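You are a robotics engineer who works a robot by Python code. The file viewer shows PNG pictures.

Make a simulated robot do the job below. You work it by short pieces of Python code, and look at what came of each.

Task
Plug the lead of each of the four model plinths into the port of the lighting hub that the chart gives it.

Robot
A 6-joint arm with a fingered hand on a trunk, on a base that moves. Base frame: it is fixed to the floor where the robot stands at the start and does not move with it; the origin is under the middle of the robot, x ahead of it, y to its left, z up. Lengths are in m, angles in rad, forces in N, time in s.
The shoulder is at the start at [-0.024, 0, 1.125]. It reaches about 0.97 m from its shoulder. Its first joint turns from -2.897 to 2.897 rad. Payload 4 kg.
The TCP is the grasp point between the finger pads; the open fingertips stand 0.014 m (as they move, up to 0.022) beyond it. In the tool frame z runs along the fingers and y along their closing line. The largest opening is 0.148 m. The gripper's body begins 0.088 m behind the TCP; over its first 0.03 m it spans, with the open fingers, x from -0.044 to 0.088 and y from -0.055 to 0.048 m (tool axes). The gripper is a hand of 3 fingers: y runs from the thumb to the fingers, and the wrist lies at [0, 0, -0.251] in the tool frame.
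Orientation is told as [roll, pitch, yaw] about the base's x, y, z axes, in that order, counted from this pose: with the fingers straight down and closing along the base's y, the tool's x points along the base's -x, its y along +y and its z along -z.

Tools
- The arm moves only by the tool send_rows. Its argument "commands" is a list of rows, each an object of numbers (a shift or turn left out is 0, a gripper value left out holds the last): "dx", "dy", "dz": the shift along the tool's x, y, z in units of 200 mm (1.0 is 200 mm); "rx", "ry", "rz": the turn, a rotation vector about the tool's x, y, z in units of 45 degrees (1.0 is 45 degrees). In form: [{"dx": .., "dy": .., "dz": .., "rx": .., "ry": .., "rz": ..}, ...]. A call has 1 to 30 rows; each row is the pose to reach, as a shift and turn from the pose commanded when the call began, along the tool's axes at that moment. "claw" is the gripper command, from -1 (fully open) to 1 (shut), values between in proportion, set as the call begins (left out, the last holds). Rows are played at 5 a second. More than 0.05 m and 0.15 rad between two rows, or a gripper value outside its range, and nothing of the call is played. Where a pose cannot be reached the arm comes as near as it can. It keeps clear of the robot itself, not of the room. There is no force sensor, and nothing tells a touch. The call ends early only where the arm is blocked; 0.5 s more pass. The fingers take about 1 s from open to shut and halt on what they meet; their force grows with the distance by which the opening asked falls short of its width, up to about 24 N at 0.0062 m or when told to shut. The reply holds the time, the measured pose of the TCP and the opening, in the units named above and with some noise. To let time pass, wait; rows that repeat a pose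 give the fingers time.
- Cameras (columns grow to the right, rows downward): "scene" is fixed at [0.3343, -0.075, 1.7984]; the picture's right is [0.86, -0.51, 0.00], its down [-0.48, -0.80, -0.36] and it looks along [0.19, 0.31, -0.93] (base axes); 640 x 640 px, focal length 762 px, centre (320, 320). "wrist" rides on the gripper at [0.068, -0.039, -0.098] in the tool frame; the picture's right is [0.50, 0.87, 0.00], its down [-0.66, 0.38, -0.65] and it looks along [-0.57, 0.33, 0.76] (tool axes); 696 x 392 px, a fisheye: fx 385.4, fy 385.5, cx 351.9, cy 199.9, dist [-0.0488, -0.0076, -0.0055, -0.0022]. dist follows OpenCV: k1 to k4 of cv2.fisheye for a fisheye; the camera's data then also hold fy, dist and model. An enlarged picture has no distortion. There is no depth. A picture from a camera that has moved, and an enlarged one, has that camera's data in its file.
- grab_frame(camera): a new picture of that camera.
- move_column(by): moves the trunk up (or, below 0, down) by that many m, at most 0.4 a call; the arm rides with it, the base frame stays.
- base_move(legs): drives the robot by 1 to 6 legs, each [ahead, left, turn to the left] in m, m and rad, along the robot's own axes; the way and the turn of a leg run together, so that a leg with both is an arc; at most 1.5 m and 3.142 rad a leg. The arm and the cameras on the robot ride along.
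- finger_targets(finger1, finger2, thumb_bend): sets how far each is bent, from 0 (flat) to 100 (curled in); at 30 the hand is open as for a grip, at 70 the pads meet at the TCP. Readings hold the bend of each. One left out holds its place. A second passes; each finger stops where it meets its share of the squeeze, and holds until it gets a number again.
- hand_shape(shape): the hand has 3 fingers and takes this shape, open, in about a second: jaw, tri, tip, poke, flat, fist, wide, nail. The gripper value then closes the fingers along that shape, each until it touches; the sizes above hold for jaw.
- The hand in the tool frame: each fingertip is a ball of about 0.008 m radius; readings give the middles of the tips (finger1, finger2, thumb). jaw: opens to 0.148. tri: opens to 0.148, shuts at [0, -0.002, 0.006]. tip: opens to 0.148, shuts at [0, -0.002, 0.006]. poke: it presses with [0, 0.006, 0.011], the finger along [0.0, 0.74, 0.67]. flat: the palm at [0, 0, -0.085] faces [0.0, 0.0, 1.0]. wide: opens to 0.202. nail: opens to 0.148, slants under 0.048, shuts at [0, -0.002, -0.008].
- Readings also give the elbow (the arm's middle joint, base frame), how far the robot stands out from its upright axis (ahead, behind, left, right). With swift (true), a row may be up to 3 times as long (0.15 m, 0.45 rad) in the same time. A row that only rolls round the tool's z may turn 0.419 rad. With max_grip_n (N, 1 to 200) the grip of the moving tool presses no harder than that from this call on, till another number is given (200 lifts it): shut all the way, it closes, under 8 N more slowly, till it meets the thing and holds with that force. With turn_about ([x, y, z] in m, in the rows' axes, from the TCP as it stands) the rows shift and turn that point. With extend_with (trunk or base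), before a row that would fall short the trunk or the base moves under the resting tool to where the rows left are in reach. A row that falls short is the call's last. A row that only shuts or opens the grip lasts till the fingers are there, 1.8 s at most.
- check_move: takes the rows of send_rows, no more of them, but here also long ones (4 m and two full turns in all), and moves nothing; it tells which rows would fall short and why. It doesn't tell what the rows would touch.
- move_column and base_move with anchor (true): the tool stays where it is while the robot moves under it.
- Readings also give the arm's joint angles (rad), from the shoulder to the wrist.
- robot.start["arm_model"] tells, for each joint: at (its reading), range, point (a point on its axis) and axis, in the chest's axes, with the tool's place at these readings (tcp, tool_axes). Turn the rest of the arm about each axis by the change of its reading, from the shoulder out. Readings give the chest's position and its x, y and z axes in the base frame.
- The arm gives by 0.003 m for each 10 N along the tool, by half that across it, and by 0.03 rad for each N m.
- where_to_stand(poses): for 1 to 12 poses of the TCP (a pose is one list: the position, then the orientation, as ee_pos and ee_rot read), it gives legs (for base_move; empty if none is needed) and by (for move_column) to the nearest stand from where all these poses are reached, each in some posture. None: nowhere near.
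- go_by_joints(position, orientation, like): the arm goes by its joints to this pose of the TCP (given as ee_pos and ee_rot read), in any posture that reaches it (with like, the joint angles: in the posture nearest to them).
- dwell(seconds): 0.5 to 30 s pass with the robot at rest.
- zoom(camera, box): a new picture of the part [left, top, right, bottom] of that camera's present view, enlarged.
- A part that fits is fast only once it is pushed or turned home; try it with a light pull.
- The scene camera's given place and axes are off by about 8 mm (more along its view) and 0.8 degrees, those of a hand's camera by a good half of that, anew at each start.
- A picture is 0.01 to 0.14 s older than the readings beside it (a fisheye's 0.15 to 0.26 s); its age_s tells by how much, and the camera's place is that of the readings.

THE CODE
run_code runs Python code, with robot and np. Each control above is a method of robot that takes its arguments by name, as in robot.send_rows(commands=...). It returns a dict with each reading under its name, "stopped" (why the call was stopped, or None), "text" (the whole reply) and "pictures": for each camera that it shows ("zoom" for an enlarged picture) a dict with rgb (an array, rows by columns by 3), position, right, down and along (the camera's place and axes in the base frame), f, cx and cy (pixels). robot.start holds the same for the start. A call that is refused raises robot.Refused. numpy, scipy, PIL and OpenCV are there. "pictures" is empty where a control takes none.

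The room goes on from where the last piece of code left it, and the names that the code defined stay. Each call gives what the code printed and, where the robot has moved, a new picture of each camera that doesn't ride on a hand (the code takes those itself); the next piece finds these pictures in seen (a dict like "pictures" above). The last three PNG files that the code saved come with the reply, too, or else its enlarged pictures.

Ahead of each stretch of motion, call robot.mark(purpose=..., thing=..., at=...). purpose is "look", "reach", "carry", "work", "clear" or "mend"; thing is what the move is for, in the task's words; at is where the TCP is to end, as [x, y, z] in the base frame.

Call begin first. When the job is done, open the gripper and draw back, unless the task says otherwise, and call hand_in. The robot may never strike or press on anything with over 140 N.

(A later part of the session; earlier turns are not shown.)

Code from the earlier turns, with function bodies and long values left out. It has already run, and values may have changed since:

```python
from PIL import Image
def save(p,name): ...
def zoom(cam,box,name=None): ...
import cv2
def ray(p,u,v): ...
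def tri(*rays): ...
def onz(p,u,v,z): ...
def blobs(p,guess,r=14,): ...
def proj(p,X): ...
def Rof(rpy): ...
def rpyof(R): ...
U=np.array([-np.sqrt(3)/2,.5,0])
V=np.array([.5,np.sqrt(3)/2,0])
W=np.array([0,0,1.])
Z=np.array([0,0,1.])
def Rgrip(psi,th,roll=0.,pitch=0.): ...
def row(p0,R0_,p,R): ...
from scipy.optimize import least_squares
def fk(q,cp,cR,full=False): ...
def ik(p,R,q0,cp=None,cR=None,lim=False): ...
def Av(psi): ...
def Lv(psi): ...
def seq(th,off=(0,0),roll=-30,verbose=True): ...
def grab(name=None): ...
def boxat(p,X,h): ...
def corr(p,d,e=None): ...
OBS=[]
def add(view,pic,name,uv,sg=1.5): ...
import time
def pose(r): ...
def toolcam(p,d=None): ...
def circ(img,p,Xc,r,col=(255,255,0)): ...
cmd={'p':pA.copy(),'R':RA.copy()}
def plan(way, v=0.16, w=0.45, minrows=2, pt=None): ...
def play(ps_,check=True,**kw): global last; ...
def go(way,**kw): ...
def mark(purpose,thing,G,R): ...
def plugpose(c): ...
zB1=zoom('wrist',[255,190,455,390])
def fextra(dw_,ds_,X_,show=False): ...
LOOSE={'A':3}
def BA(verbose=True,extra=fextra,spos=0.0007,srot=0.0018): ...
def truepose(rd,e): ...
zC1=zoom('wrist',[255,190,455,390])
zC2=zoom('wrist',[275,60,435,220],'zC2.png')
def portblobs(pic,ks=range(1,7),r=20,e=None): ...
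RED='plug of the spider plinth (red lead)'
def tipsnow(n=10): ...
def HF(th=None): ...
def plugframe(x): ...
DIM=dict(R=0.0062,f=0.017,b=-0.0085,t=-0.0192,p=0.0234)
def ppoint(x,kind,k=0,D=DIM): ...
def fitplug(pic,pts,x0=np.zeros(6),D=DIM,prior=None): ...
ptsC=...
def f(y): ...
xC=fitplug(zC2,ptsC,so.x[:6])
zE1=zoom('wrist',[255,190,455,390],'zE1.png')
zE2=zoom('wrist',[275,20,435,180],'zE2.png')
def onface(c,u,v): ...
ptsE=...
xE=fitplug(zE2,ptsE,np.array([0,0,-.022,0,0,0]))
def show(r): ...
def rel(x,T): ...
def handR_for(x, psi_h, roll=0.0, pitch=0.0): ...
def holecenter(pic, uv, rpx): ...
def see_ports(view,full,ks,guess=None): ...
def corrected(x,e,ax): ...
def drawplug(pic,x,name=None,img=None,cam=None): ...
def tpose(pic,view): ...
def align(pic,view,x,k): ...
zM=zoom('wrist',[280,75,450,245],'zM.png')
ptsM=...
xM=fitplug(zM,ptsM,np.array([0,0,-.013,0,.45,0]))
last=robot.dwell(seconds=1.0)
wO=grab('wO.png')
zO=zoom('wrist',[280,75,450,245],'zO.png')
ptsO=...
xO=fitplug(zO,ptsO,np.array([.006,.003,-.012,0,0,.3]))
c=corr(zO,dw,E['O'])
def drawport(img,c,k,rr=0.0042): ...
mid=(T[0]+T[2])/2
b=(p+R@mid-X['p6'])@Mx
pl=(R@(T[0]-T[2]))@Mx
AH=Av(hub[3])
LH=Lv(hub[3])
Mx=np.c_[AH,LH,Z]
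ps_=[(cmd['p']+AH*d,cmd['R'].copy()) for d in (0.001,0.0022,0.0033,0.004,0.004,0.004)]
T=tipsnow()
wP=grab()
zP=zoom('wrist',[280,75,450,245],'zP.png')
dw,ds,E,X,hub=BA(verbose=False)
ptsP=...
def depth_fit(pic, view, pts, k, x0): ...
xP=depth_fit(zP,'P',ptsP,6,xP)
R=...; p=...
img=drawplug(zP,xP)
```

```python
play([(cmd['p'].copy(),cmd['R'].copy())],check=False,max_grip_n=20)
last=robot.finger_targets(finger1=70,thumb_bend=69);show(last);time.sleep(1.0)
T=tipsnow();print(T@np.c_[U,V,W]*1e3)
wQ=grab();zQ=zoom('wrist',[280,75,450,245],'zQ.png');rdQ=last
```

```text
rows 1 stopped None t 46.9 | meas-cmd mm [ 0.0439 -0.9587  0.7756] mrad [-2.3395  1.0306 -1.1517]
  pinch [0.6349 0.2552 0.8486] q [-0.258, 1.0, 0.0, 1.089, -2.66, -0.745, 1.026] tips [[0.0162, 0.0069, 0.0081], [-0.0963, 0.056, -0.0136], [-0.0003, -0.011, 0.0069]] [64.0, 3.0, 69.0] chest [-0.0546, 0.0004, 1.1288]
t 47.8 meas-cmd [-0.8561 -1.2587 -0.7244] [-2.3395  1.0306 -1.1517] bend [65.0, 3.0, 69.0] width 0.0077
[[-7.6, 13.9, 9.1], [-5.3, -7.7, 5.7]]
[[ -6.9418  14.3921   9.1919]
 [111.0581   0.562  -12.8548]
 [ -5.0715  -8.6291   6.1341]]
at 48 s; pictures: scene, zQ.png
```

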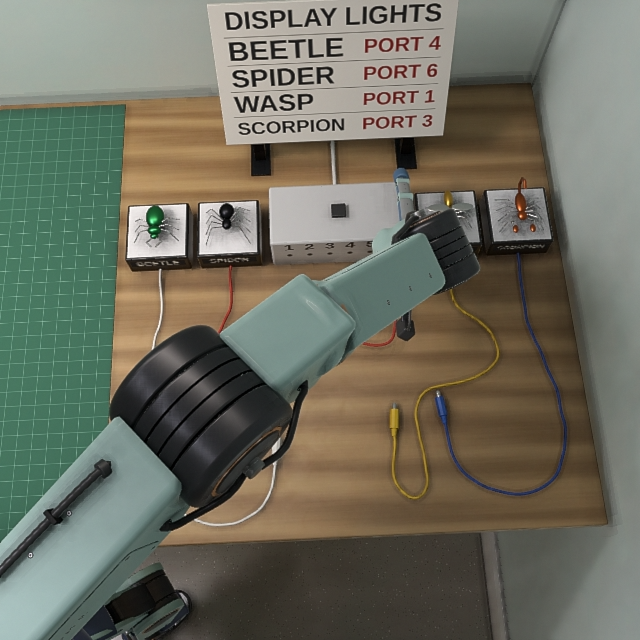

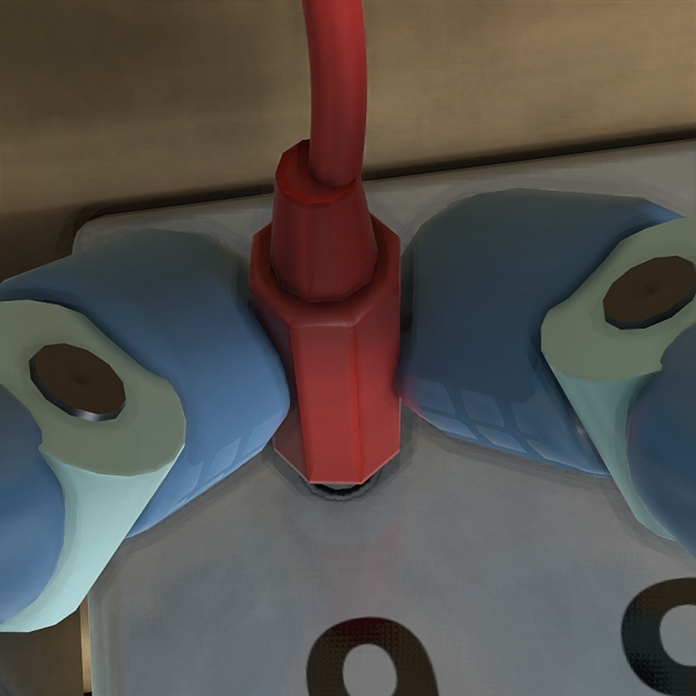

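```python
robot.mark(purpose='work',thing=RED+' into port 6',at=[float(v) for v in cmd['p']+AH*0.006])
ps_=[(cmd['p']+AH*d,cmd['R'].copy()) for d in (0.0,0.0005,0.0015,0.003,0.0045,0.0055,0.006,0.006,0.006)]
play(ps_);show(last);time.sleep(0.5)
T=tipsnow();print(T@np.c_[U,V,W]*1e3)
wR=grab();zR=zoom('wrist',[280,60,450,230],'zR.png');rdR=last
```

```text
rows 9 stopped None t 49.7 | meas-cmd mm [-1.164  -2.5611  0.2756] mrad [-2.3405  1.0282  0.8483]
  pinch [0.6365 0.2589 0.8481] q [-0.264, 1.014, 0.0, 1.059, -2.67, -0.757, 1.044] tips [[0.0135, 0.0082, 0.0091], [-0.0963, 0.056, -0.0136], [-0.0003, -0.0084, 0.0061]] [64.0, 3.0, 69.0] chest [-0.0547, 0.0003, 1.1288]
t 49.7 meas-cmd [-1.164  -2.5611  0.2756] [-2.3405  1.0282  0.8483] bend [64.0, 3.0, 69.0] width 0.0076
[[-7.6, 13.9, 9.1], [-3.9, -7.4, 6.1]]
[[ -6.8677  14.4186   9.0078]
 [111.0522   0.5675 -12.8568]
 [ -4.5741  -7.7386   6.0166]]
at 50 s; pictures: scene, zR.png
```

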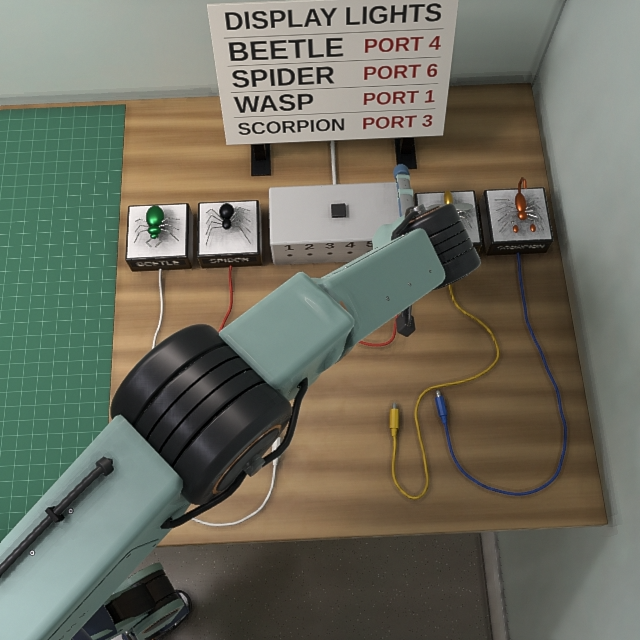

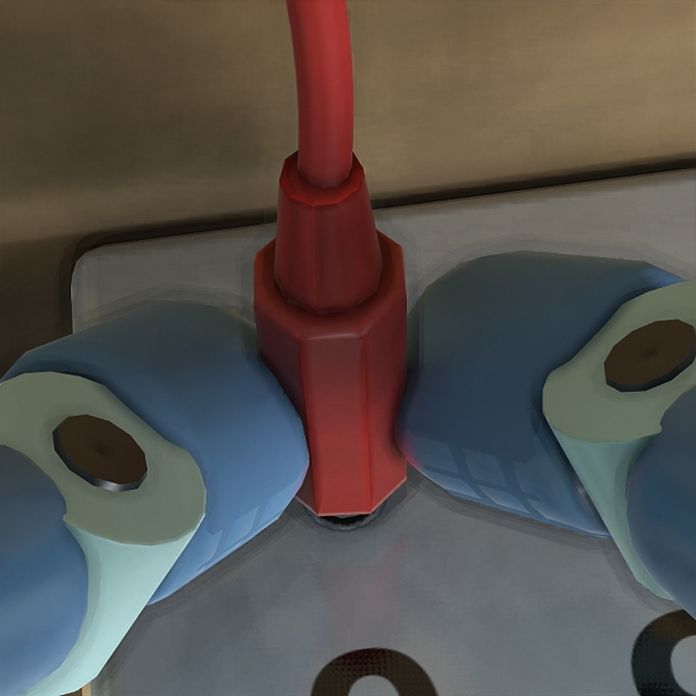

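```python
see_ports('R',wR,[3,2,1],[(572,155),(620,152),(657,149)])
LOOSE['R']=1.5
dw,ds,E,X,hub=BA(verbose=False);print(hub,E['R']*1e3)
ptsR=[('b',0,(363,341)),('b',-1,(303,341)),('b',1,(404,303)),('b',-2,(256,309)),('b',2,(403,249)),('f',0,(371,515)),('f',-1,(315,515)),('f',1,(407,482)),('t',0,(322,181))]
xR=fitplug(zR,ptsR,xP);rel(xR,T);e,ax=align(zR,'R',xR,6);xR2=depth_fit(zR,'R',ptsR,6,xR);rel(xR2,T)
p,R=tpose(zR,'R');print((p-X['p6'])@Mx*1e3,'true-cmd',(p-cmd['p'])@Mx*1e3)
for t in (T[0],T[2]): print('ball rel port',(p+R@t-X['p6'])@Mx*1e3)
img=drawplug(zR,xR2);drawport(img,corr(zR,dw,E['R']),6);Image.fromarray(img).save('ov.png')
zR2=zoom('wrist',[306,120,422,236]);Image.fromarray(np.clip(zR2['rgb'][220:530,200:510]*1.6,0,255).astype(np.uint8)).resize((930,930),Image.BICUBIC).save('ov2.png')
```

```text
3 [285.5 376.9] [294.8 373.5] [5.66 7.86]
2 [261.9 384.5] [268.6 376.8] [5.47 8.22]
1 [351.2 381.7] [358.6 373.2] [5.26 8.59]
[0.5212 0.348  0.8345 1.0835 0.028 ] [ 0.3238  0.214   0.5455  0.6806  0.0697 -0.2527]
pos mm [  2.7197   2.0474 -16.431 ] ypr deg [ 3.4868  1.2008 23.3549] rms 1.71 sd [0.6844 0.0602 0.4719] [0.1985 0.3986 0.5986]
tip in plug frame [ 5.5 12.1  1. ] 12.1
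tip in plug frame [  5.2 -10.1   4.6] 11.1
axis below pinch line mm 2.91
R pin tip rel port (in,left,up) mm [ 5.79 -0.01 -0.7 ] axis yaw,pitch deg [-0.7  3.1] axis at face [ 0.    0.06 -1.01]
pos mm [  1.2317   1.9845 -15.3844] ypr deg [ 3.4306  0.6374 23.4502] rms 1.83 sd [0.3187 0.0466 0.2034] [0.1643 0.3188 0.5475]
  constrained depth mm 4.28 yaw,pitch [-0.7  2.5]
tip in plug frame [ 6.9 12.  -0. ] 12.0
tip in plug frame [  6.6 -10.1   3.6] 10.8
axis below pinch line mm 1.91
[-12.7389  -3.4882   9.8569] true-cmd [-1.3952  0.2224  0.6761]
ball rel port [-14.3795  12.1431   0.4138]
ball rel port [-15.0023 -10.284    1.7512]
at 50 s; pictures: ov.png, ov2.png
```

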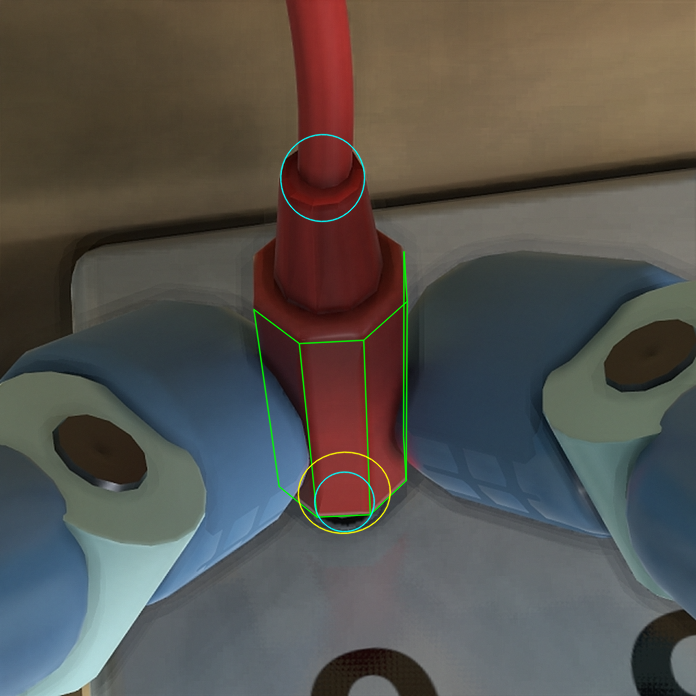

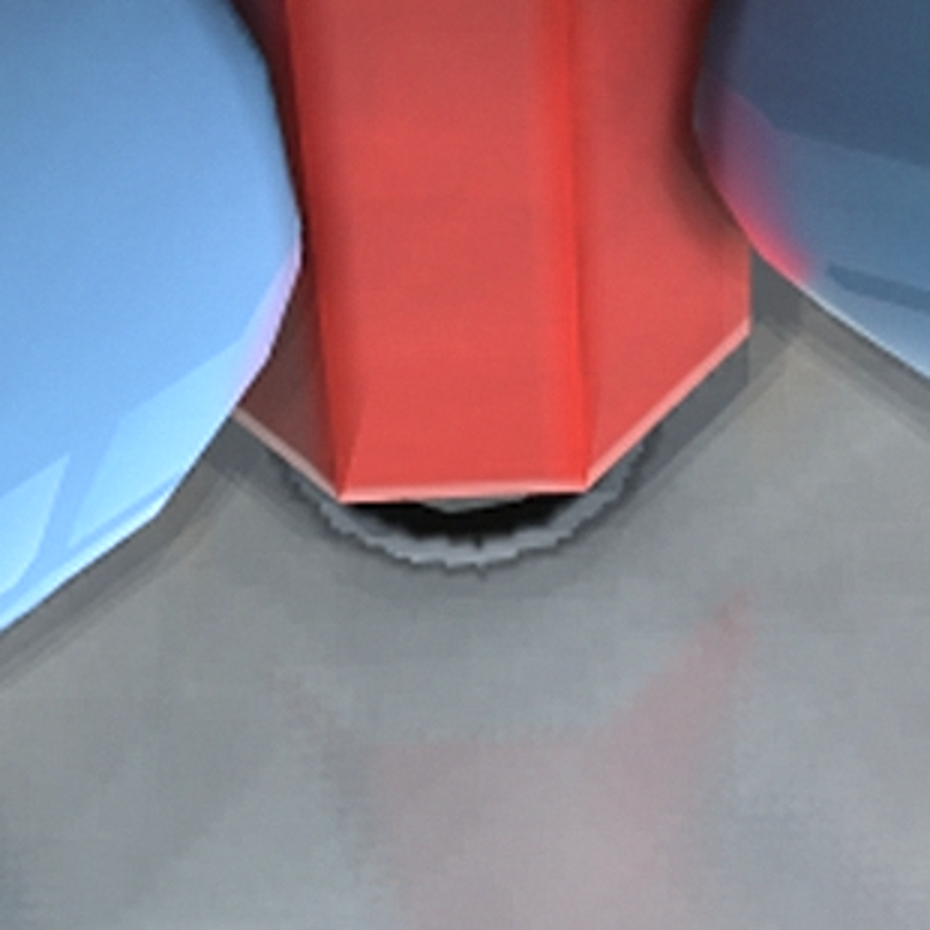

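```python
robot.mark(purpose='mend',thing=RED,at=[float(v) for v in cmd['p']-AH*0.0025])
ps_=[(cmd['p']-AH*d,cmd['R'].copy()) for d in (0.001,0.002,0.0025,0.0025,0.0025)]
play(ps_);show(last);time.sleep(0.5)
T=tipsnow();print(T@np.c_[U,V,W]*1e3)
wS=grab();zS=zoom('wrist',[280,60,450,230],'zS.png');rdS=last
```

```text
rows 5 stopped None t 50.8 | meas-cmd mm [1.4059 0.2482 1.1756] mrad [-2.3405  1.0282  0.8483]
  pinch [0.6379 0.2595 0.849 ] q [-0.262, 1.009, 0.0, 1.073, -2.663, -0.75, 1.035] tips [[0.012, 0.0097, 0.0095], [-0.0963, 0.056, -0.0136], [0.0002, -0.0087, 0.0061]] [65.0, 3.0, 69.0] chest [-0.0545, 0.0006, 1.1288]
t 50.8 meas-cmd [1.4059 0.2482 1.1756] [-2.3405  1.0282  0.8483] bend [65.0, 3.0, 69.0] width 0.0075
[[-5.5, 14.4, 9.5], [-4.5, -7.4, 6.1]]
[[ -5.5228  14.806    8.9845]
 [111.0436   0.5977 -12.857 ]
 [ -4.1193  -6.8339   5.9918]]
at 51 s; pictures: scene, zS.png
```

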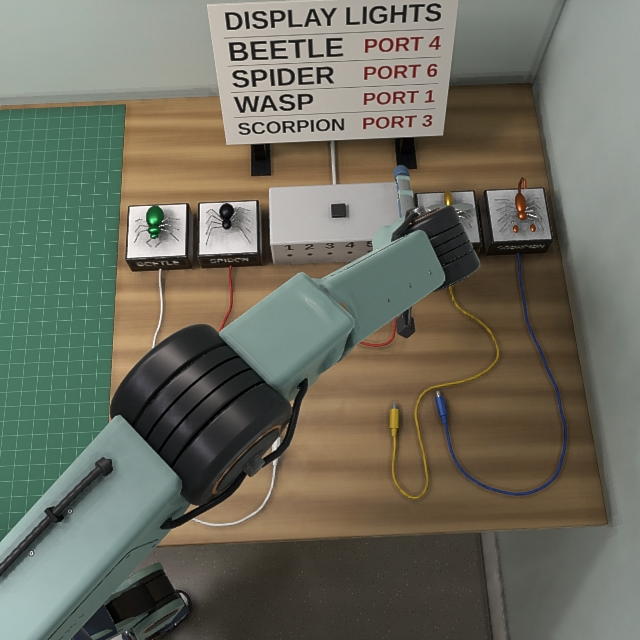

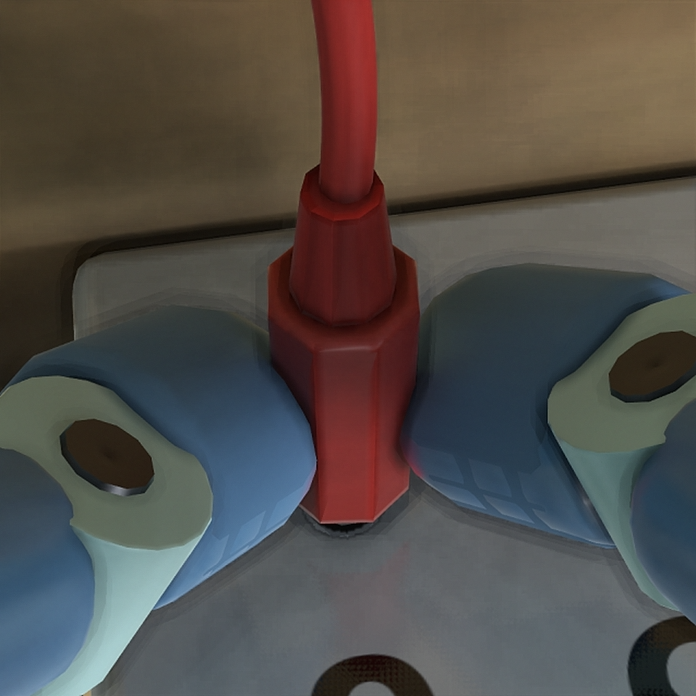

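```python
last=robot.finger_targets(finger1=62.5,thumb_bend=62.5);show(last);time.sleep(1.5)
T=tipsnow();print(T@np.c_[U,V,W]*1e3)
wT=grab('wT.png');zT=zoom('wrist',[280,60,450,230],'zT.png');rdT=last
```

```text
t 51.7 meas-cmd [1.3059 0.0482 1.1756] [-2.3405  1.0282  0.8483] bend [62.0, 3.0, 61.0] width 0.0245
[[-10.0, 19.7, 7.3], [-11.6, -19.9, 5.1]]
[[-10.6755  19.9876   7.1027]
 [111.0436   0.5977 -12.857 ]
 [-11.5853 -19.76     5.0569]]
at 52 s; pictures: scene, wT.png, zT.png
```

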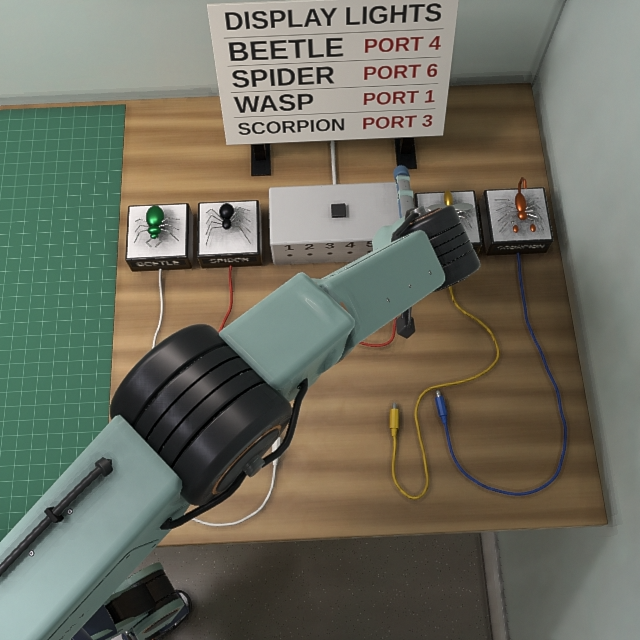

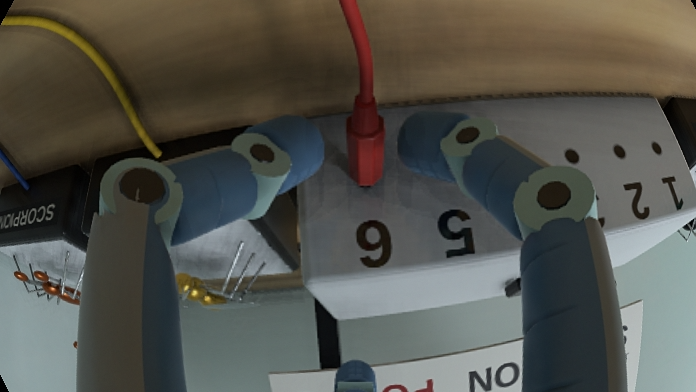

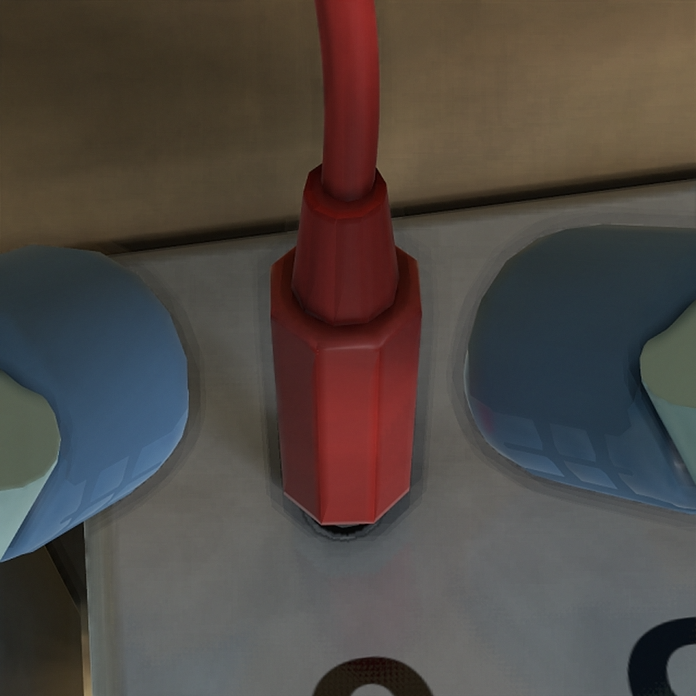

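```python
see_ports('T',wT,[3,2,1],[(572,156),(620,152),(657,149)])
LOOSE['T']=1.5
dw,ds,E,X,hub=BA(verbose=False);print(hub,E['T']*1e3)
ptsT=[('b',0,(378,350)),('b',-1,(319,350)),('b',1,(420,314)),('b',-2,(271,316)),('b',2,(418,261)),('f',0,(374,524)),('f',-1,(320,523)),('f',1,(410,488)),('f',-2,(283,494)),('t',0,(346,192))]
xT=fitplug(zT,ptsT,xR);e,ax=align(zT,'T',xT,6);xT2=depth_fit(zT,'T',ptsT,6,xT)
p,R=tpose(zT,'T');print('true-cmd',(p-cmd['p'])@Mx*1e3)
xm=(xT+xT2)/2;o,Rp=plugframe(xm)
PPr=-0.0055*U+0.006*W   # pinch point when shut on the strain relief
tg=o+Rp[:,0]*(-0.009-0.0072)
d=cmd['R']@(tg-PPr);print('move',d@Mx*1e3, 'target rel port',(p+R@tg-X['p6'])@Mx*1e3)
robot.mark(purpose='mend',thing=RED,at=[float(v) for v in cmd['p']+d])
ps_=plan([(cmd['p']+cmd['R']@PPr+d,cmd['R'].copy())],v=0.035,pt=PPr);ps_+=[ps_[-1]]*2
play(ps_,max_grip_n=200);show(last);time.sleep(0.5)
T=tipsnow();print(T@np.c_[U,V,W]*1e3)
wU=grab();zU=zoom('wrist',[280,70,450,240],'zU.png');rdU=last
```

```text
3 [285.9 376.2] [287.2 379.7] [5.73 7.93]
2 [262.  384.5] [260.4 385.1] [5.55 8.27]
1 [351.4 381.7] [349.8 380.6] [5.33 8.66]
[0.5212 0.3479 0.8346 1.0836 0.028 ] [ 0.6188  0.4487 -0.5092 -0.6141 -0.9093 -0.9063]
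pos mm [  3.478    2.9068 -16.1176] ypr deg [ 1.4453  1.2819 23.6269] rms 1.43 sd [0.6565 0.0549 0.4483] [0.1737 0.362  0.5364]
T pin tip rel port (in,left,up) mm [ 4.6  -0.27 -0.5 ] axis yaw,pitch deg [-2.9  3. ] axis at face [ 0.   -0.04 -0.74]
pos mm [  2.3923   2.8715 -15.366 ] ypr deg [ 1.5143  0.8794 23.5352] rms 1.51 sd [0.3048 0.0442 0.1973] [0.152  0.285  0.5057]
  constrained depth mm 3.5 yaw,pitch [-2.8  2.7]
true-cmd [-0.9899  0.2036  0.5533]
move [-20.4313   4.3949  -4.337 ] target rel port [-37.7429   1.8073  -2.3131]
rows 7 stopped None t 53.4 | meas-cmd mm [0.0514 0.4474 0.1125] mrad [-2.3405  1.0282  0.8483]
  pinch [0.6231 0.2437 0.8436] q [-0.244, 0.97, 0.0, 1.175, -2.625, -0.703, 0.97] tips [[0.0189, 0.012, 0.0054], [-0.0963, 0.056, -0.0136], [0.0001, -0.023, 0.0051]] [62.0, 3.0, 61.0] chest [-0.0546, 0.0006, 1.1288]
t 53.4 meas-cmd [0.0514 0.4474 0.1125] [-2.3405  1.0282  0.8483] bend [62.0, 3.0, 61.0] width 0.0245
[[-10.4, 19.8, 5.4], [-11.6, -19.9, 5.1]]
[[-10.6316  19.9217   6.0852]
 [110.9539   0.5945 -12.9374]
 [-11.7149 -19.7738   5.0676]]
at 53 s; pictures: scene, zU.png
```

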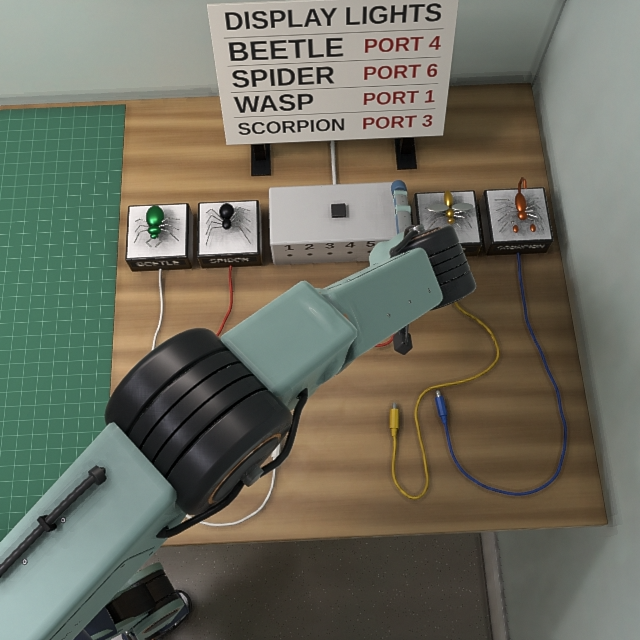

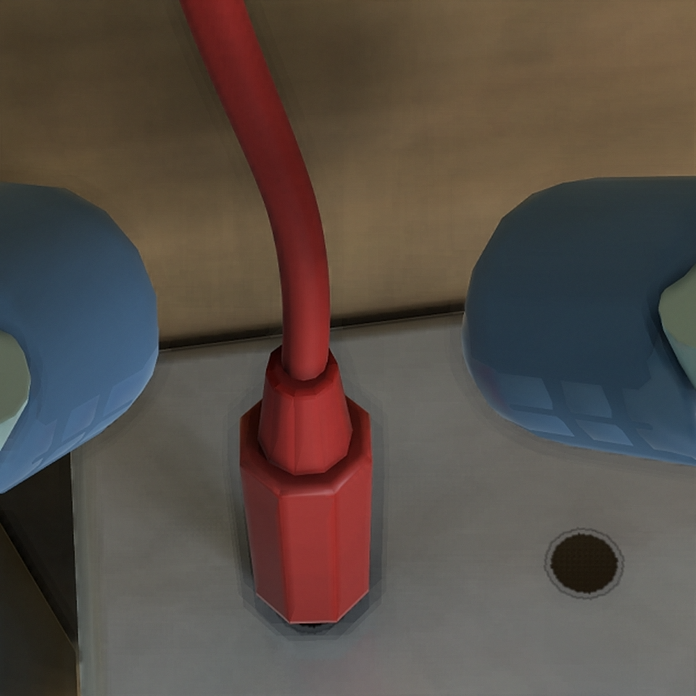

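```python
see_ports('U',wU,[5,2,1],[(420,208),(603,186),(642,181)]) if False else None
gs=[tuple(proj(corr(wU,dw),X['p%d'%k])) for k in (5,2,1)];print(gs)
see_ports('U',wU,[5,2,1],gs);LOOSE['U']=1.5
dw,ds,E,X,hub=BA(verbose=False);print(hub,E['U']*1e3)
ptsU=[('b',0,(333,495)),('b',-1,(279,497)),('b',1,(370,465)),('b',-2,(241,469)),('b',2,(370,413)),('f',0,(338,622)),('f',-1,(289,622)),('f',1,(369,590)),('f',-2,(256,595)),('t',0,(304,370))]
xU=fitplug(zU,ptsU,xT+np.array([.02,-.003,0,0,0,0]));e,ax=align(zU,'U',xU,6);xU2=depth_fit(zU,'U',ptsU,6,xU)
for x_ in (xU,xU2): rel(x_,np.array([PPr+V*0.0095,PPr,PPr-V*0.0095]))
```

```text
[(np.float64(429.15205494328745), np.float64(204.5234696282477)), (np.float64(598.6267724691951), np.float64(181.2861536876479)), (np.float64(636.973949244223), np.float64(175.62009674999842))]
5 [332.2 349.1] [319.9 363. ] [6.24 7.1 ]
2 [284.4 362.6] [300.1 362.8] [2.6  9.42]
1 [263.3 370.4] [255.6 376.8] [5.55 8.32]
[0.5215 0.3474 0.8351 1.0775 0.0279] [ 2.1054  2.4423 -2.1211  3.1551  7.3775 11.791 ]
pos mm [ 24.5426   0.0559 -11.9278] ypr deg [ 1.5147  1.1019 23.6996] rms 1.53 sd [0.9589 0.0529 0.5031] [0.1951 0.358  0.5787]
U pin tip rel port (in,left,up) mm [10.75  0.83 -2.95] axis yaw,pitch deg [-1.7  2.9] axis at face [ 0.    1.15 -3.5 ]
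pos mm [17.8168 -0.1137 -8.344 ] ypr deg [ 1.0637 -0.5217 24.574 ] rms 3.42 sd [0.3953 0.0449 0.1971] [0.1619 0.2682 0.5166]
  constrained depth mm 3.93 yaw,pitch [-2.4  1.2]
tip in plug frame [-16.7   9.9   0.2] 9.9
tip in plug frame [-17.2  -9.1   0.2] 9.1
axis below pinch line mm 0.21
tip in plug frame [-10.    9.8  -3.8] 10.5
tip in plug frame [-10.4  -9.2  -3.8] 9.9
axis below pinch line mm -3.79
at 53 s; pictures: 454_zoom.png, 455_zoom.png, 456_zoom.png
```

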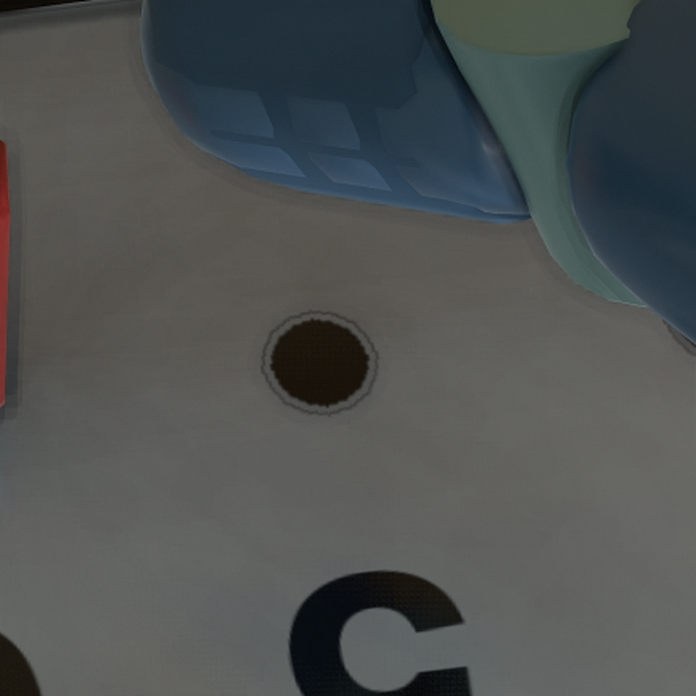

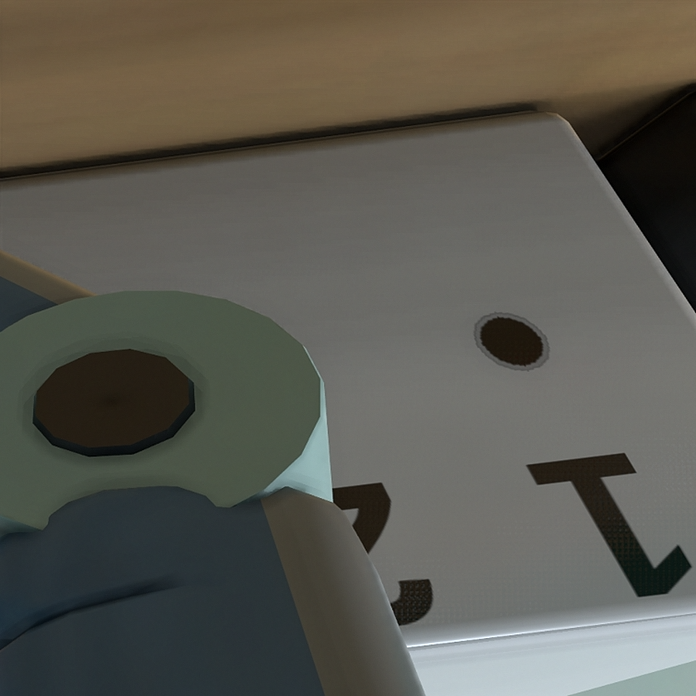

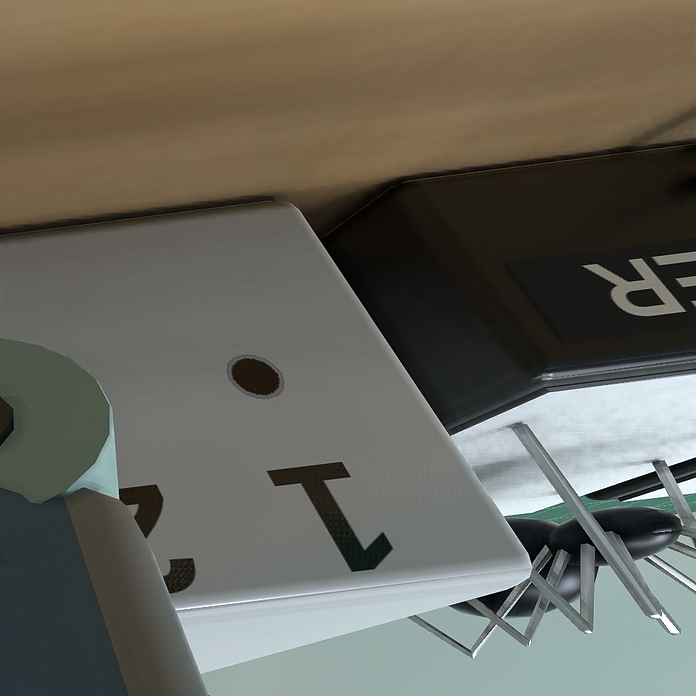

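```python
OBS[:]=[o_ for o_ in OBS if not(o_[0]=='U' and o_[2]=='p2')]
dw,ds,E,X,hub=BA(verbose=False);print(hub,E['U']*1e3)
xU=fitplug(zU,ptsU,xU);e,ax=align(zU,'U',xU,6);xU2=depth_fit(zU,'U',ptsU,6,xU)
for x_ in (xU,xU2): rel(x_,np.array([PPr+V*0.0095,PPr,PPr-V*0.0095]))
play([(cmd['p'].copy(),cmd['R'].copy())],check=False,max_grip_n=12)
last=robot.finger_targets(finger1=69,thumb_bend=69);show(last);time.sleep(1.0)
T=tipsnow();print(T@np.c_[U,V,W]*1e3)
zV=zoom('wrist',[280,70,450,240],'zV.png');rdV=last
```

```text
[0.5213 0.3479 0.8347 1.0835 0.028 ] [-0.8644 -0.1323 -0.5228 -0.4341  0.6396  0.8179]
pos mm [ 24.26    -0.0249 -11.8095] ypr deg [ 1.5727  1.0867 23.8224] rms 1.53 sd [0.9588 0.0529 0.5033] [0.1951 0.3579 0.5787]
U pin tip rel port (in,left,up) mm [ 5.63 -0.04 -0.76] axis yaw,pitch deg [-2.6  2.9] axis at face [ 0.    0.22 -1.05]
pos mm [ 22.211   -0.0639 -10.7198] ypr deg [ 1.4888  0.5852 23.9798] rms 1.66 sd [0.3935 0.0467 0.1954] [0.1667 0.2803 0.5409]
  constrained depth mm 3.56 yaw,pitch [-2.7  2.4]
tip in plug frame [-16.4  10.    0.1] 10.0
tip in plug frame [-17.   -9.    0.1] 9.0
axis below pinch line mm 0.08
tip in plug frame [-14.4   9.9  -1.2] 10.0
tip in plug frame [-14.9  -9.1  -1.2] 9.1
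axis below pinch line mm -1.17
rows 1 stopped None t 53.7 | meas-cmd mm [0.0514 0.5474 0.1125] mrad [-2.3405  1.0282  0.8483]
  pinch [0.6231 0.2438 0.8436] q [-0.244, 0.97, 0.0, 1.175, -2.625, -0.703, 0.97] tips [[0.0189, 0.012, 0.0054], [-0.0963, 0.056, -0.0136], [0.0001, -0.023, 0.0051]] [62.0, 3.0, 61.0] chest [-0.0546, 0.0006, 1.1288]
t 55.0 meas-cmd [-0.0486  0.1474  0.0125] [-2.3405  1.0282  0.8483] bend [67.0, 3.0, 69.0] width 0.0041
[[-5.8, 10.2, 6.6], [-5.4, -9.3, 5.6]]
[[ -5.7654  10.2821   7.1042]
 [110.9539   0.5945 -12.9374]
 [ -5.2277  -8.5122   6.0385]]
at 55 s; pictures: scene, zV.png
```

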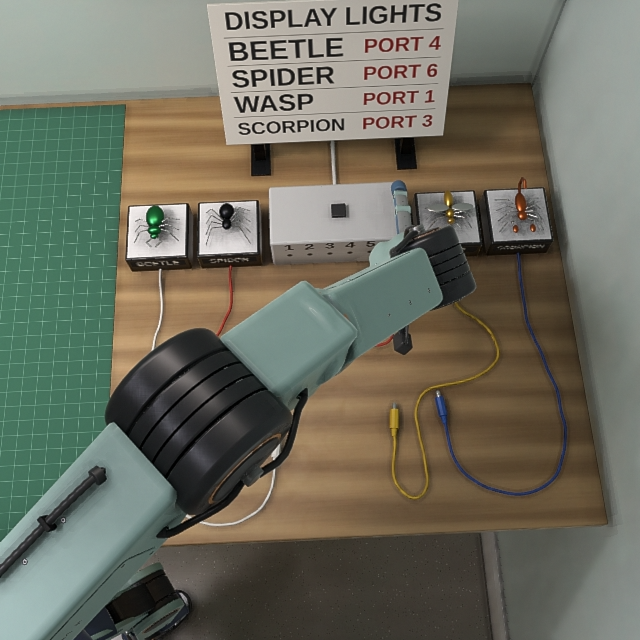

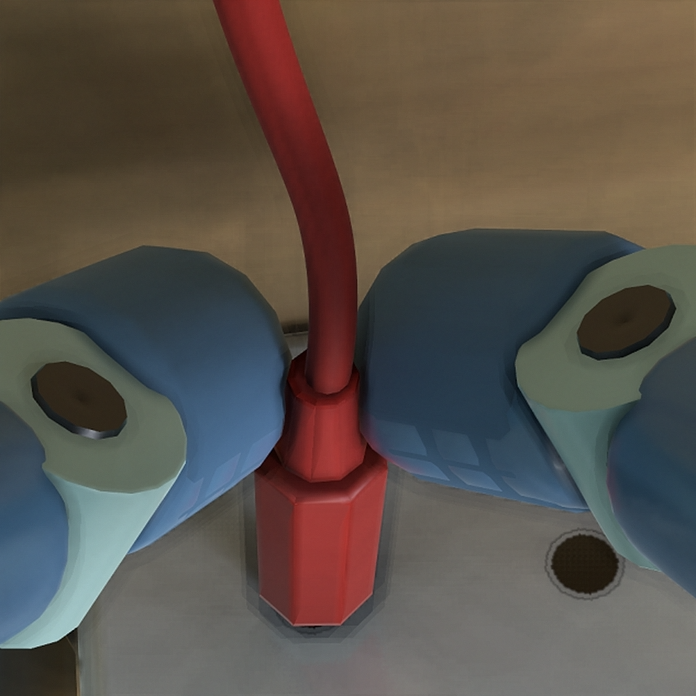

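```python
p,R=tpose(zU,'U');mid=(T[0]+T[2])/2;b=(p+R@mid-X['p6'])@Mx;print('pinch rel port',b*1e3)
lat=-b[1]*0.85*LH+Z*(-b[2]-0.001)*0.8
robot.mark(purpose='work',thing=RED+' into port 6',at=[float(v) for v in cmd['p']+AH*0.008+lat])
ps_=[(cmd['p']+AH*d+lat*f,cmd['R'].copy()) for d,f in ((0.0006,.4),(0.0018,.8),(0.0035,1),(0.0052,1),(0.0068,1),(0.008,1),(0.008,1),(0.008,1))]
play(ps_,max_grip_n=200);show(last);time.sleep(0.5)
T=tipsnow();print(T@np.c_[U,V,W]*1e3)
wW=grab('wW.png');zW=zoom('wrist',[280,70,450,240],'zW.png');rdW=last
```

```text
pinch rel port [-36.3479   3.2984  -3.2032]
rows 8 stopped None t 56.9 | meas-cmd mm [-0.9701 -4.2105  0.05  ] mrad [-5.3141  2.9831  0.2685]
  pinch [0.6283 0.2448 0.8453] q [-0.246, 0.984, 0.0, 1.136, -2.644, -0.726, 0.995] tips [[0.01, 0.0016, 0.0056], [-0.0963, 0.056, -0.0136], [0.0002, -0.0125, 0.0064]] [69.0, 3.0, 67.0] chest [-0.0552, -0.0007, 1.1296]
t 56.9 meas-cmd [-0.9701 -4.2105  0.05  ] [-5.3141  2.9831  0.2685] bend [69.0, 3.0, 67.0] width 0.0024
[[-7.9, 6.4, 5.6], [-6.4, -10.7, 6.4]]
[[ -8.3708   5.9339   6.0732]
 [110.9495   0.6283 -12.8667]
 [ -6.1422 -10.3538   6.041 ]]
at 57 s; pictures: scene, wW.png, zW.png
```

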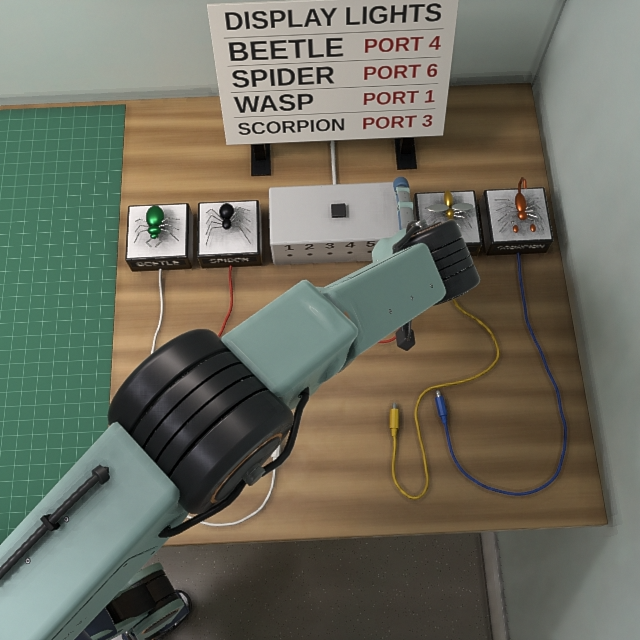

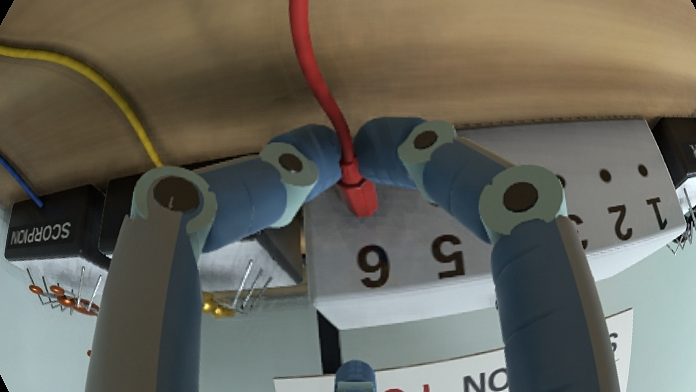

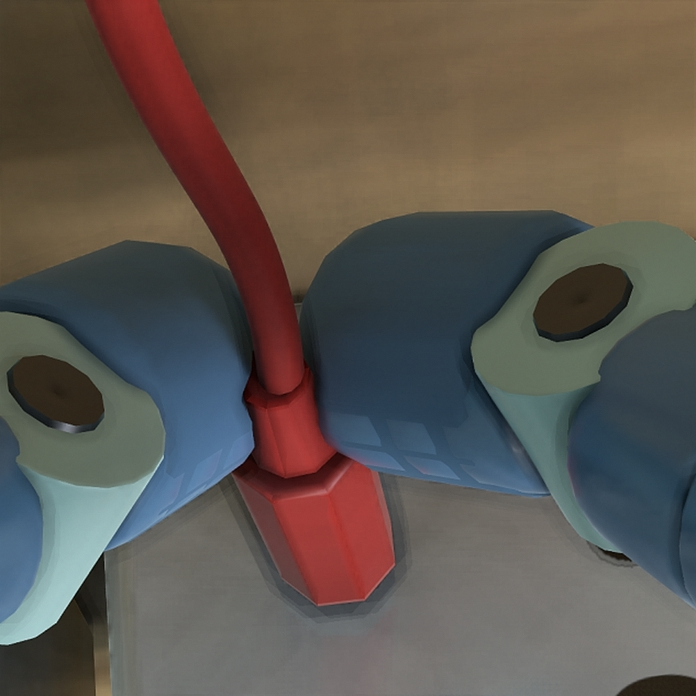

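```python
see_ports('W',wW,[2,1],[(605,176),(643,171)]);LOOSE['W']=1.5
dw,ds,E,X,hub=BA(verbose=False);print(hub,E['W']*1e3)
ptsW=[('b',0,(329,494)),('b',-1,(272,502)),('b',1,(352,462)),('f',0,(364,600)),('f',-1,(316,604)),('f',1,(395,565)),('f',-2,(281,578)),('t',0,(279,386))]
xW=fitplug(zW,[ptsW[0],ptsW[1]]+ptsW[3:],xU);e,ax=align(zW,'W',xW,6);xW2=depth_fit(zW,'W',[ptsW[0],ptsW[1]]+ptsW[3:],6,xW)
rel(xW2,T);p,R=tpose(zW,'W');print('true-cmd',(p-cmd['p'])@Mx*1e3)
for t in (T[0],T[2]): print('ball rel port',(p+R@t-X['p6'])@Mx*1e3)
img=drawplug(zW,xW2);drawport(img,corr(zW,dw,E['W']),6);drawport(img,corr(zW,dw,E['W']),5);Image.fromarray(img).save('ov.png')
```

```text
2 [276.  365.6] [278.7 365.7] [5.62 8.03]
1 [281.7 370.7] [281.3 370.2] [5.44 8.36]
[0.5212 0.3479 0.8347 1.0835 0.028 ] [ 0.2196 -0.5822 -0.5367 -0.8805 -0.2955  0.4623]
pos mm [ 24.9886   0.4204 -12.9956] ypr deg [ 8.8088 -4.0039 24.8647] rms 1.89 sd [1.4927 0.0748 0.7817] [0.2303 0.4163 0.8257]
W pin tip rel port (in,left,up) mm [11.12  0.62 -2.97] axis yaw,pitch deg [ 5.2 -1.6] axis at face [ 0.   -0.4  -2.65]
pos mm [18.7778  0.3444 -9.719 ] ypr deg [ 8.3639 -5.3134 25.0141] rms 2.51 sd [0.4617 0.064  0.2326] [0.1862 0.2672 0.7278]
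  constrained depth mm 4.8 yaw,pitch [ 4.9 -3. ]
tip in plug frame [-12.5   7.5  -4.6] 8.9
tip in plug frame [-12.9  -8.9  -3.8] 9.7
axis below pinch line mm -4.26
true-cmd [-3.0468  0.0977 -0.5486]
ball rel port [-34.1021   5.1499  -2.34  ]
ball rel port [-33.1542 -11.242   -3.1553]
at 57 s; pictures: ov.png
```

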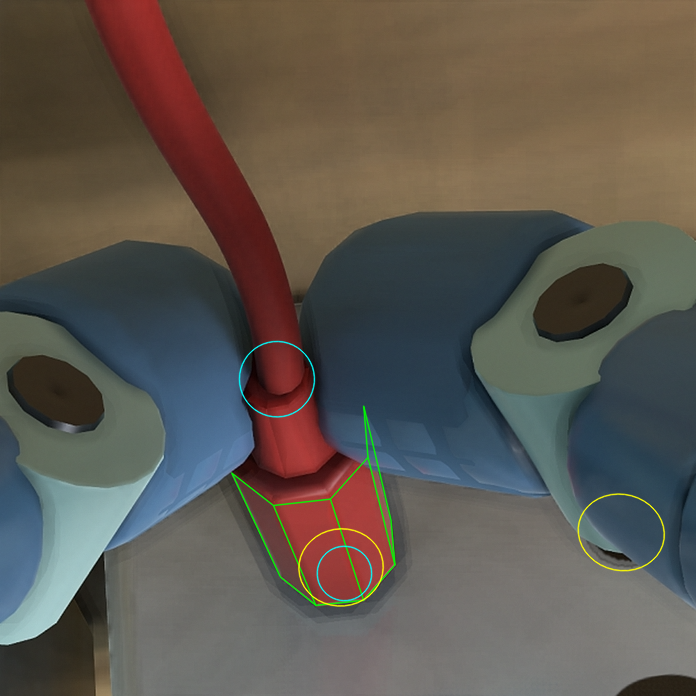

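```python
from scipy.ndimage import map_coordinates,gaussian_filter,label
AH=Av(hub[3]);LH=Lv(hub[3]);Mx=np.c_[AH,LH,Z]
def projN(p,Xs):
    d=Xs-np.array(p['position']);x,y,z=d@p['right'],d@p['down'],d@p['along']
    if p.get('model')=='fisheye':
        r=np.hypot(x,y);th=np.arctan2(r,z);k=p['dist'];td=th*(1+k[0]*th**2+k[1]*th**4+k[2]*th**6+k[3]*th**8)
        return np.stack([p['f']*td*x/r+p['cx'],p['fy']*td*y/r+p['cy']],-1)
    return np.stack([p['f']*x/z+p['cx'],p['f']*y/z+p['cy']],-1)
def rect(pic,c,c0,hw,hh,st=0.0001):
    a=np.arange(-hw,hw,st);b=np.arange(-hh,hh,st);aa,bb=np.meshgrid(a,b)
    uv=projN(c,c0+aa[...,None]*LH+bb[...,None]*Z)
    g=pic['rgb'].astype(float).mean(2)
    return map_coordinates(g,[uv[...,1]-.5,uv[...,0]-.5],order=1,mode='nearest'),aa,bb
def darkc(pic,c,c0,hw,hh):
    g,aa,bb=rect(pic,c,c0,hw,hh);g=gaussian_filter(g,1.5);hi=np.percentile(g,70);lo=np.percentile(g,4)
    m=g<(hi+lo)/2;lb,n=label(m)
    if n==0: return c0,0,True
    i=np.argmax(np.bincount(lb[m]));m=lb==i;edge=m[0].any() or m[-1].any() or m[:,0].any() or m[:,-1].any()
    return c0+aa[m].mean()*LH+bb[m].mean()*Z,m.sum()*0.01,edge
DG={};DA={}
for k in range(1,7):
    res=[]
    for pic,v in ((zB1,'B'),(zE1,'E'),(zC1,'C')):
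        q,ar,ed=darkc(pic,corr(pic,dw,E[v]),X['p%d'%k]+Z*0.0235,0.010,0.0105)
        if not ed: res.append(np.r_[(q-X['p%d'%k])@Mx,ar])
    res=np.array(res);print(k,(res*[1e3,1e3,1e3,1]).round(2).tolist());DG[k]=X['p%d'%k]+Mx@res[:,:3].mean(0);DA[k]=res[:,3].mean()
# joint size calibration of the plug
sets=[(zC2,'C',ptsC,xC,None),(zE2,'E',ptsE,xE,None),(zO,'O',ptsO,xO,6),(zP,'P',ptsP,xP,6),(zR,'R',ptsR,xR,6),(zT,'T',ptsT,xT,6),(zU,'U',ptsU,xU,6),(zM,'M',ptsM,xM,6)]
def f(y):
    D=dict(DIM,R=y[0],b=y[1],t=y[2]);r=[]
    for i,(pic,v,pts,x0,k) in enumerate(sets):
        x=y[3+6*i:9+6*i];tc=toolcam(pic);p,R=tpose(pic,v);o,Rp=plugframe(x)
        r+=list(np.ravel([proj(tc,ppoint(x,kd,j,D))-uv for kd,j,uv in pts if kd!='p'])/1.5)
        if k is None: r+=[((p+R@o)[2]-(hub[2]-0.028))/0.0004,(R@Rp[:,0])[2]/0.005]
        else:
            tip=(p+R@(o+Rp[:,0]*0.0257)-X['p%d'%k])@Mx;a=(R@Rp[:,0])@Mx;r+=list((tip-a*tip[0]/a[0])[1:]/0.0003)
    return np.array(r)
y0=np.r_[DIM['R'],DIM['b'],DIM['t'],np.ravel([s_[3] for s_ in sets])]
so=least_squares(f,y0,x_scale=[.001]*3+([.001]*3+[.02]*3)*len(sets));print(DIM,so.x[:3]*1e3,2*so.cost,len(so.fun))
DIM.update(R=so.x[0],b=so.x[1],t=so.x[2])
for i,(pic,v,pts,x0,k) in enumerate(sets):
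    if k: align(pic,v,so.x[3+6*i:9+6*i],k)
```

```text
1 [[-0.0, -0.0, 22.59, 83.04], [0.0, -0.01, 22.58, 83.12], [-0.0, 0.11, 22.58, 83.1]]
2 [[-0.0, -0.05, 23.01, 98.66], [-0.0, -0.05, 23.02, 98.83], [0.0, 0.05, 23.01, 98.74]]
3 [[-0.0, -0.6, 23.48, 97.42], [-0.0, -0.6, 23.46, 97.07]]
4 [[0.0, -0.48, 23.23, 99.26], [0.0, -0.48, 23.2, 99.78], [0.0, -0.52, 23.29, 99.87]]
5 [[0.0, 0.28, 23.6, 105.94], [0.0, 0.28, 23.59, 106.53], [-0.0, 0.22, 23.69, 107.38]]
6 [[0.0, 0.59, 23.29, 108.98], [0.0, 0.59, 23.28, 109.26], [-0.0, 0.49, 23.36, 109.77]]
{'R': np.float64(0.006021338196881905), 'f': np.float64(0.01634797771200101), 'b': np.float64(-0.008577073639650134), 't': -0.0192, 'p': 0.0234} [  5.9368  -8.6336 -19.0869] 159.0809473658652 176
O pin tip rel port (in,left,up) mm [ 0.94 -0.19 -0.05] axis yaw,pitch deg [ 0.2 -1.2] axis at face [ 0.   -0.19 -0.03]
P pin tip rel port (in,left,up) mm [ 2.57 -0.15 -0.1 ] axis yaw,pitch deg [-1.1 -1.4] axis at face [ 0.   -0.1  -0.04]
R pin tip rel port (in,left,up) mm [ 4.26 -0.03  0.06] axis yaw,pitch deg [-0.7  2.4] axis at face [ 0.    0.02 -0.12]
T pin tip rel port (in,left,up) mm [ 3.32 -0.27  0.13] axis yaw,pitch deg [-2.8  2.5] axis at face [ 0.   -0.1  -0.01]
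U pin tip rel port (in,left,up) mm [ 3.58 -0.02  0.05] axis yaw,pitch deg [-2.6  2.4] axis at face [ 0.    0.15 -0.1 ]
M pin tip rel port (in,left,up) mm [-0.27 -0.04  0.01] axis yaw,pitch deg [-3.4 25.1] axis at face [ 0.   -0.05  0.14]
at 57 s; pictures: none, as the robot has not moved
```

```python
def locate(view,full,verbose=True):
    # camera pose against the hub from the ports and digits that are in view
    feats=[('p%d'%k,X['p%d'%k],0.0062,0.0062,38.5) for k in range(1,7)]+[('d%d'%k,DG[k],0.011,0.0105,DA[k]) for k in range(1,7)]
    c0=corr(full,dw);zs={}
    for n,q,hw,hh,ar in feats:
        u,v=proj(c0,q)
        if not(12<u<684 and 12<v<380): continue
        h=62;u=min(max(u,h),696-h);v=min(max(v,h),392-h)
        zs[n]=robot.zoom(camera='wrist',box=[int(u-h),int(v-h),int(u+h),int(v+h)])['pictures']['zoom']
        if n==list(zs)[0]: ref=zs[n]
        zs[n].update({k:full[k] for k in ('position','right','down','along')})
    e=np.zeros(6)
    for it in range(3):
        obs=[]
        for n,q,hw,hh,ar in feats:
            if n not in zs: continue
            c=corr(zs[n],dw,e);m,a,ed=darkc(zs[n],c,q,hw+(0.001 if it==0 else 0),hh)
            if it==0 and a>0: m,a,ed=darkc(zs[n],c,m,hw,hh)
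            if not ed and abs(a/ar-1)<(0.12 if n[0]=='p' else 0.06): obs.append((n,zs[n],q,proj(c,m),a/ar))
        def f(e_): return np.r_[np.ravel([(proj(corr(z,dw,e_),q)-uv)/(0.7 if n[0]=='p' else 1.2) for n,z,q,uv,_ in obs]),e_/np.array([.001]*3+[.002]*3)]
        so=least_squares(f,e,x_scale=[.001]*6,loss='soft_l1');e=so.x
    E[view]=e
    if verbose: print('locate',view,(e*1e3).round(2),[(o_[0],round(o_[4],2)) for o_ in obs],'res',so.fun[:-6].round(1))
    return e
locate('W',wW)
pW=[ptsW[0],ptsW[1]]+ptsW[3:]
xW=fitplug(zW,pW,xW);e,ax=align(zW,'W',xW,6);xW2=depth_fit(zW,'W',pW,6,xW);rel(xW2,T)
p,R=tpose(zW,'W');print('true-cmd',(p-cmd['p'])@Mx*1e3)
for t in (T[0],T[2]): print('ball rel port',(p+R@t-X['p6'])@Mx*1e3)
zW2=zoom('wrist',[300,120,416,236]);zW2.update({k:zW[k] for k in ('position','right','down','along')})
Image.fromarray(np.clip(zW2['rgb']*1.4,0,255).astype(np.uint8)).save('ov2.png')
img=drawplug(zW2,xW2);drawport(img,corr(zW2,dw,E['W']),6);Image.fromarray(img).save('ov.png')
```

```text
locate W [ 0.13 -1.16 -0.36 -0.36 -1.96 -0.07] [('p1', np.float64(0.9)), ('p2', np.float64(0.9)), ('d1', np.float64(0.98)), ('d2', np.float64(1.0)), ('d5', np.float64(1.0)), ('d6', np.float64(0.99))] res [-0.2  0.3 -0.5  0.2  0.5 -0.5  0.6 -0.4  0.5 -0.3 -0.4  0.3]
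pos mm [ 23.0417   0.3997 -11.9255] ypr deg [ 8.6843 -4.4038 24.92  ] rms 1.83 sd [1.4667 0.0735 0.7684] [0.2266 0.408  0.8223]
W pin tip rel port (in,left,up) mm [ 8.66  0.24 -1.78] axis yaw,pitch deg [ 5.1 -2. ] axis at face [ 0.   -0.54 -1.48]
pos mm [19.3543  0.4031 -9.993 ] ypr deg [ 8.557  -5.2194 24.5199] rms 2.04 sd [0.4594 0.0643 0.2314] [0.1876 0.2679 0.7419]
  constrained depth mm 4.91 yaw,pitch [ 5.1 -2.8]
tip in plug frame [-13.1   7.6  -4.4] 8.8
tip in plug frame [-13.6  -8.8  -3.6] 9.5
axis below pinch line mm -4.02
true-cmd [-3.5335 -0.2162 -0.2369]
ball rel port [-34.5762   4.8199  -2.043 ]
ball rel port [-33.6315 -11.5733  -2.837 ]
at 57 s; pictures: ov2.png, ov.png
```

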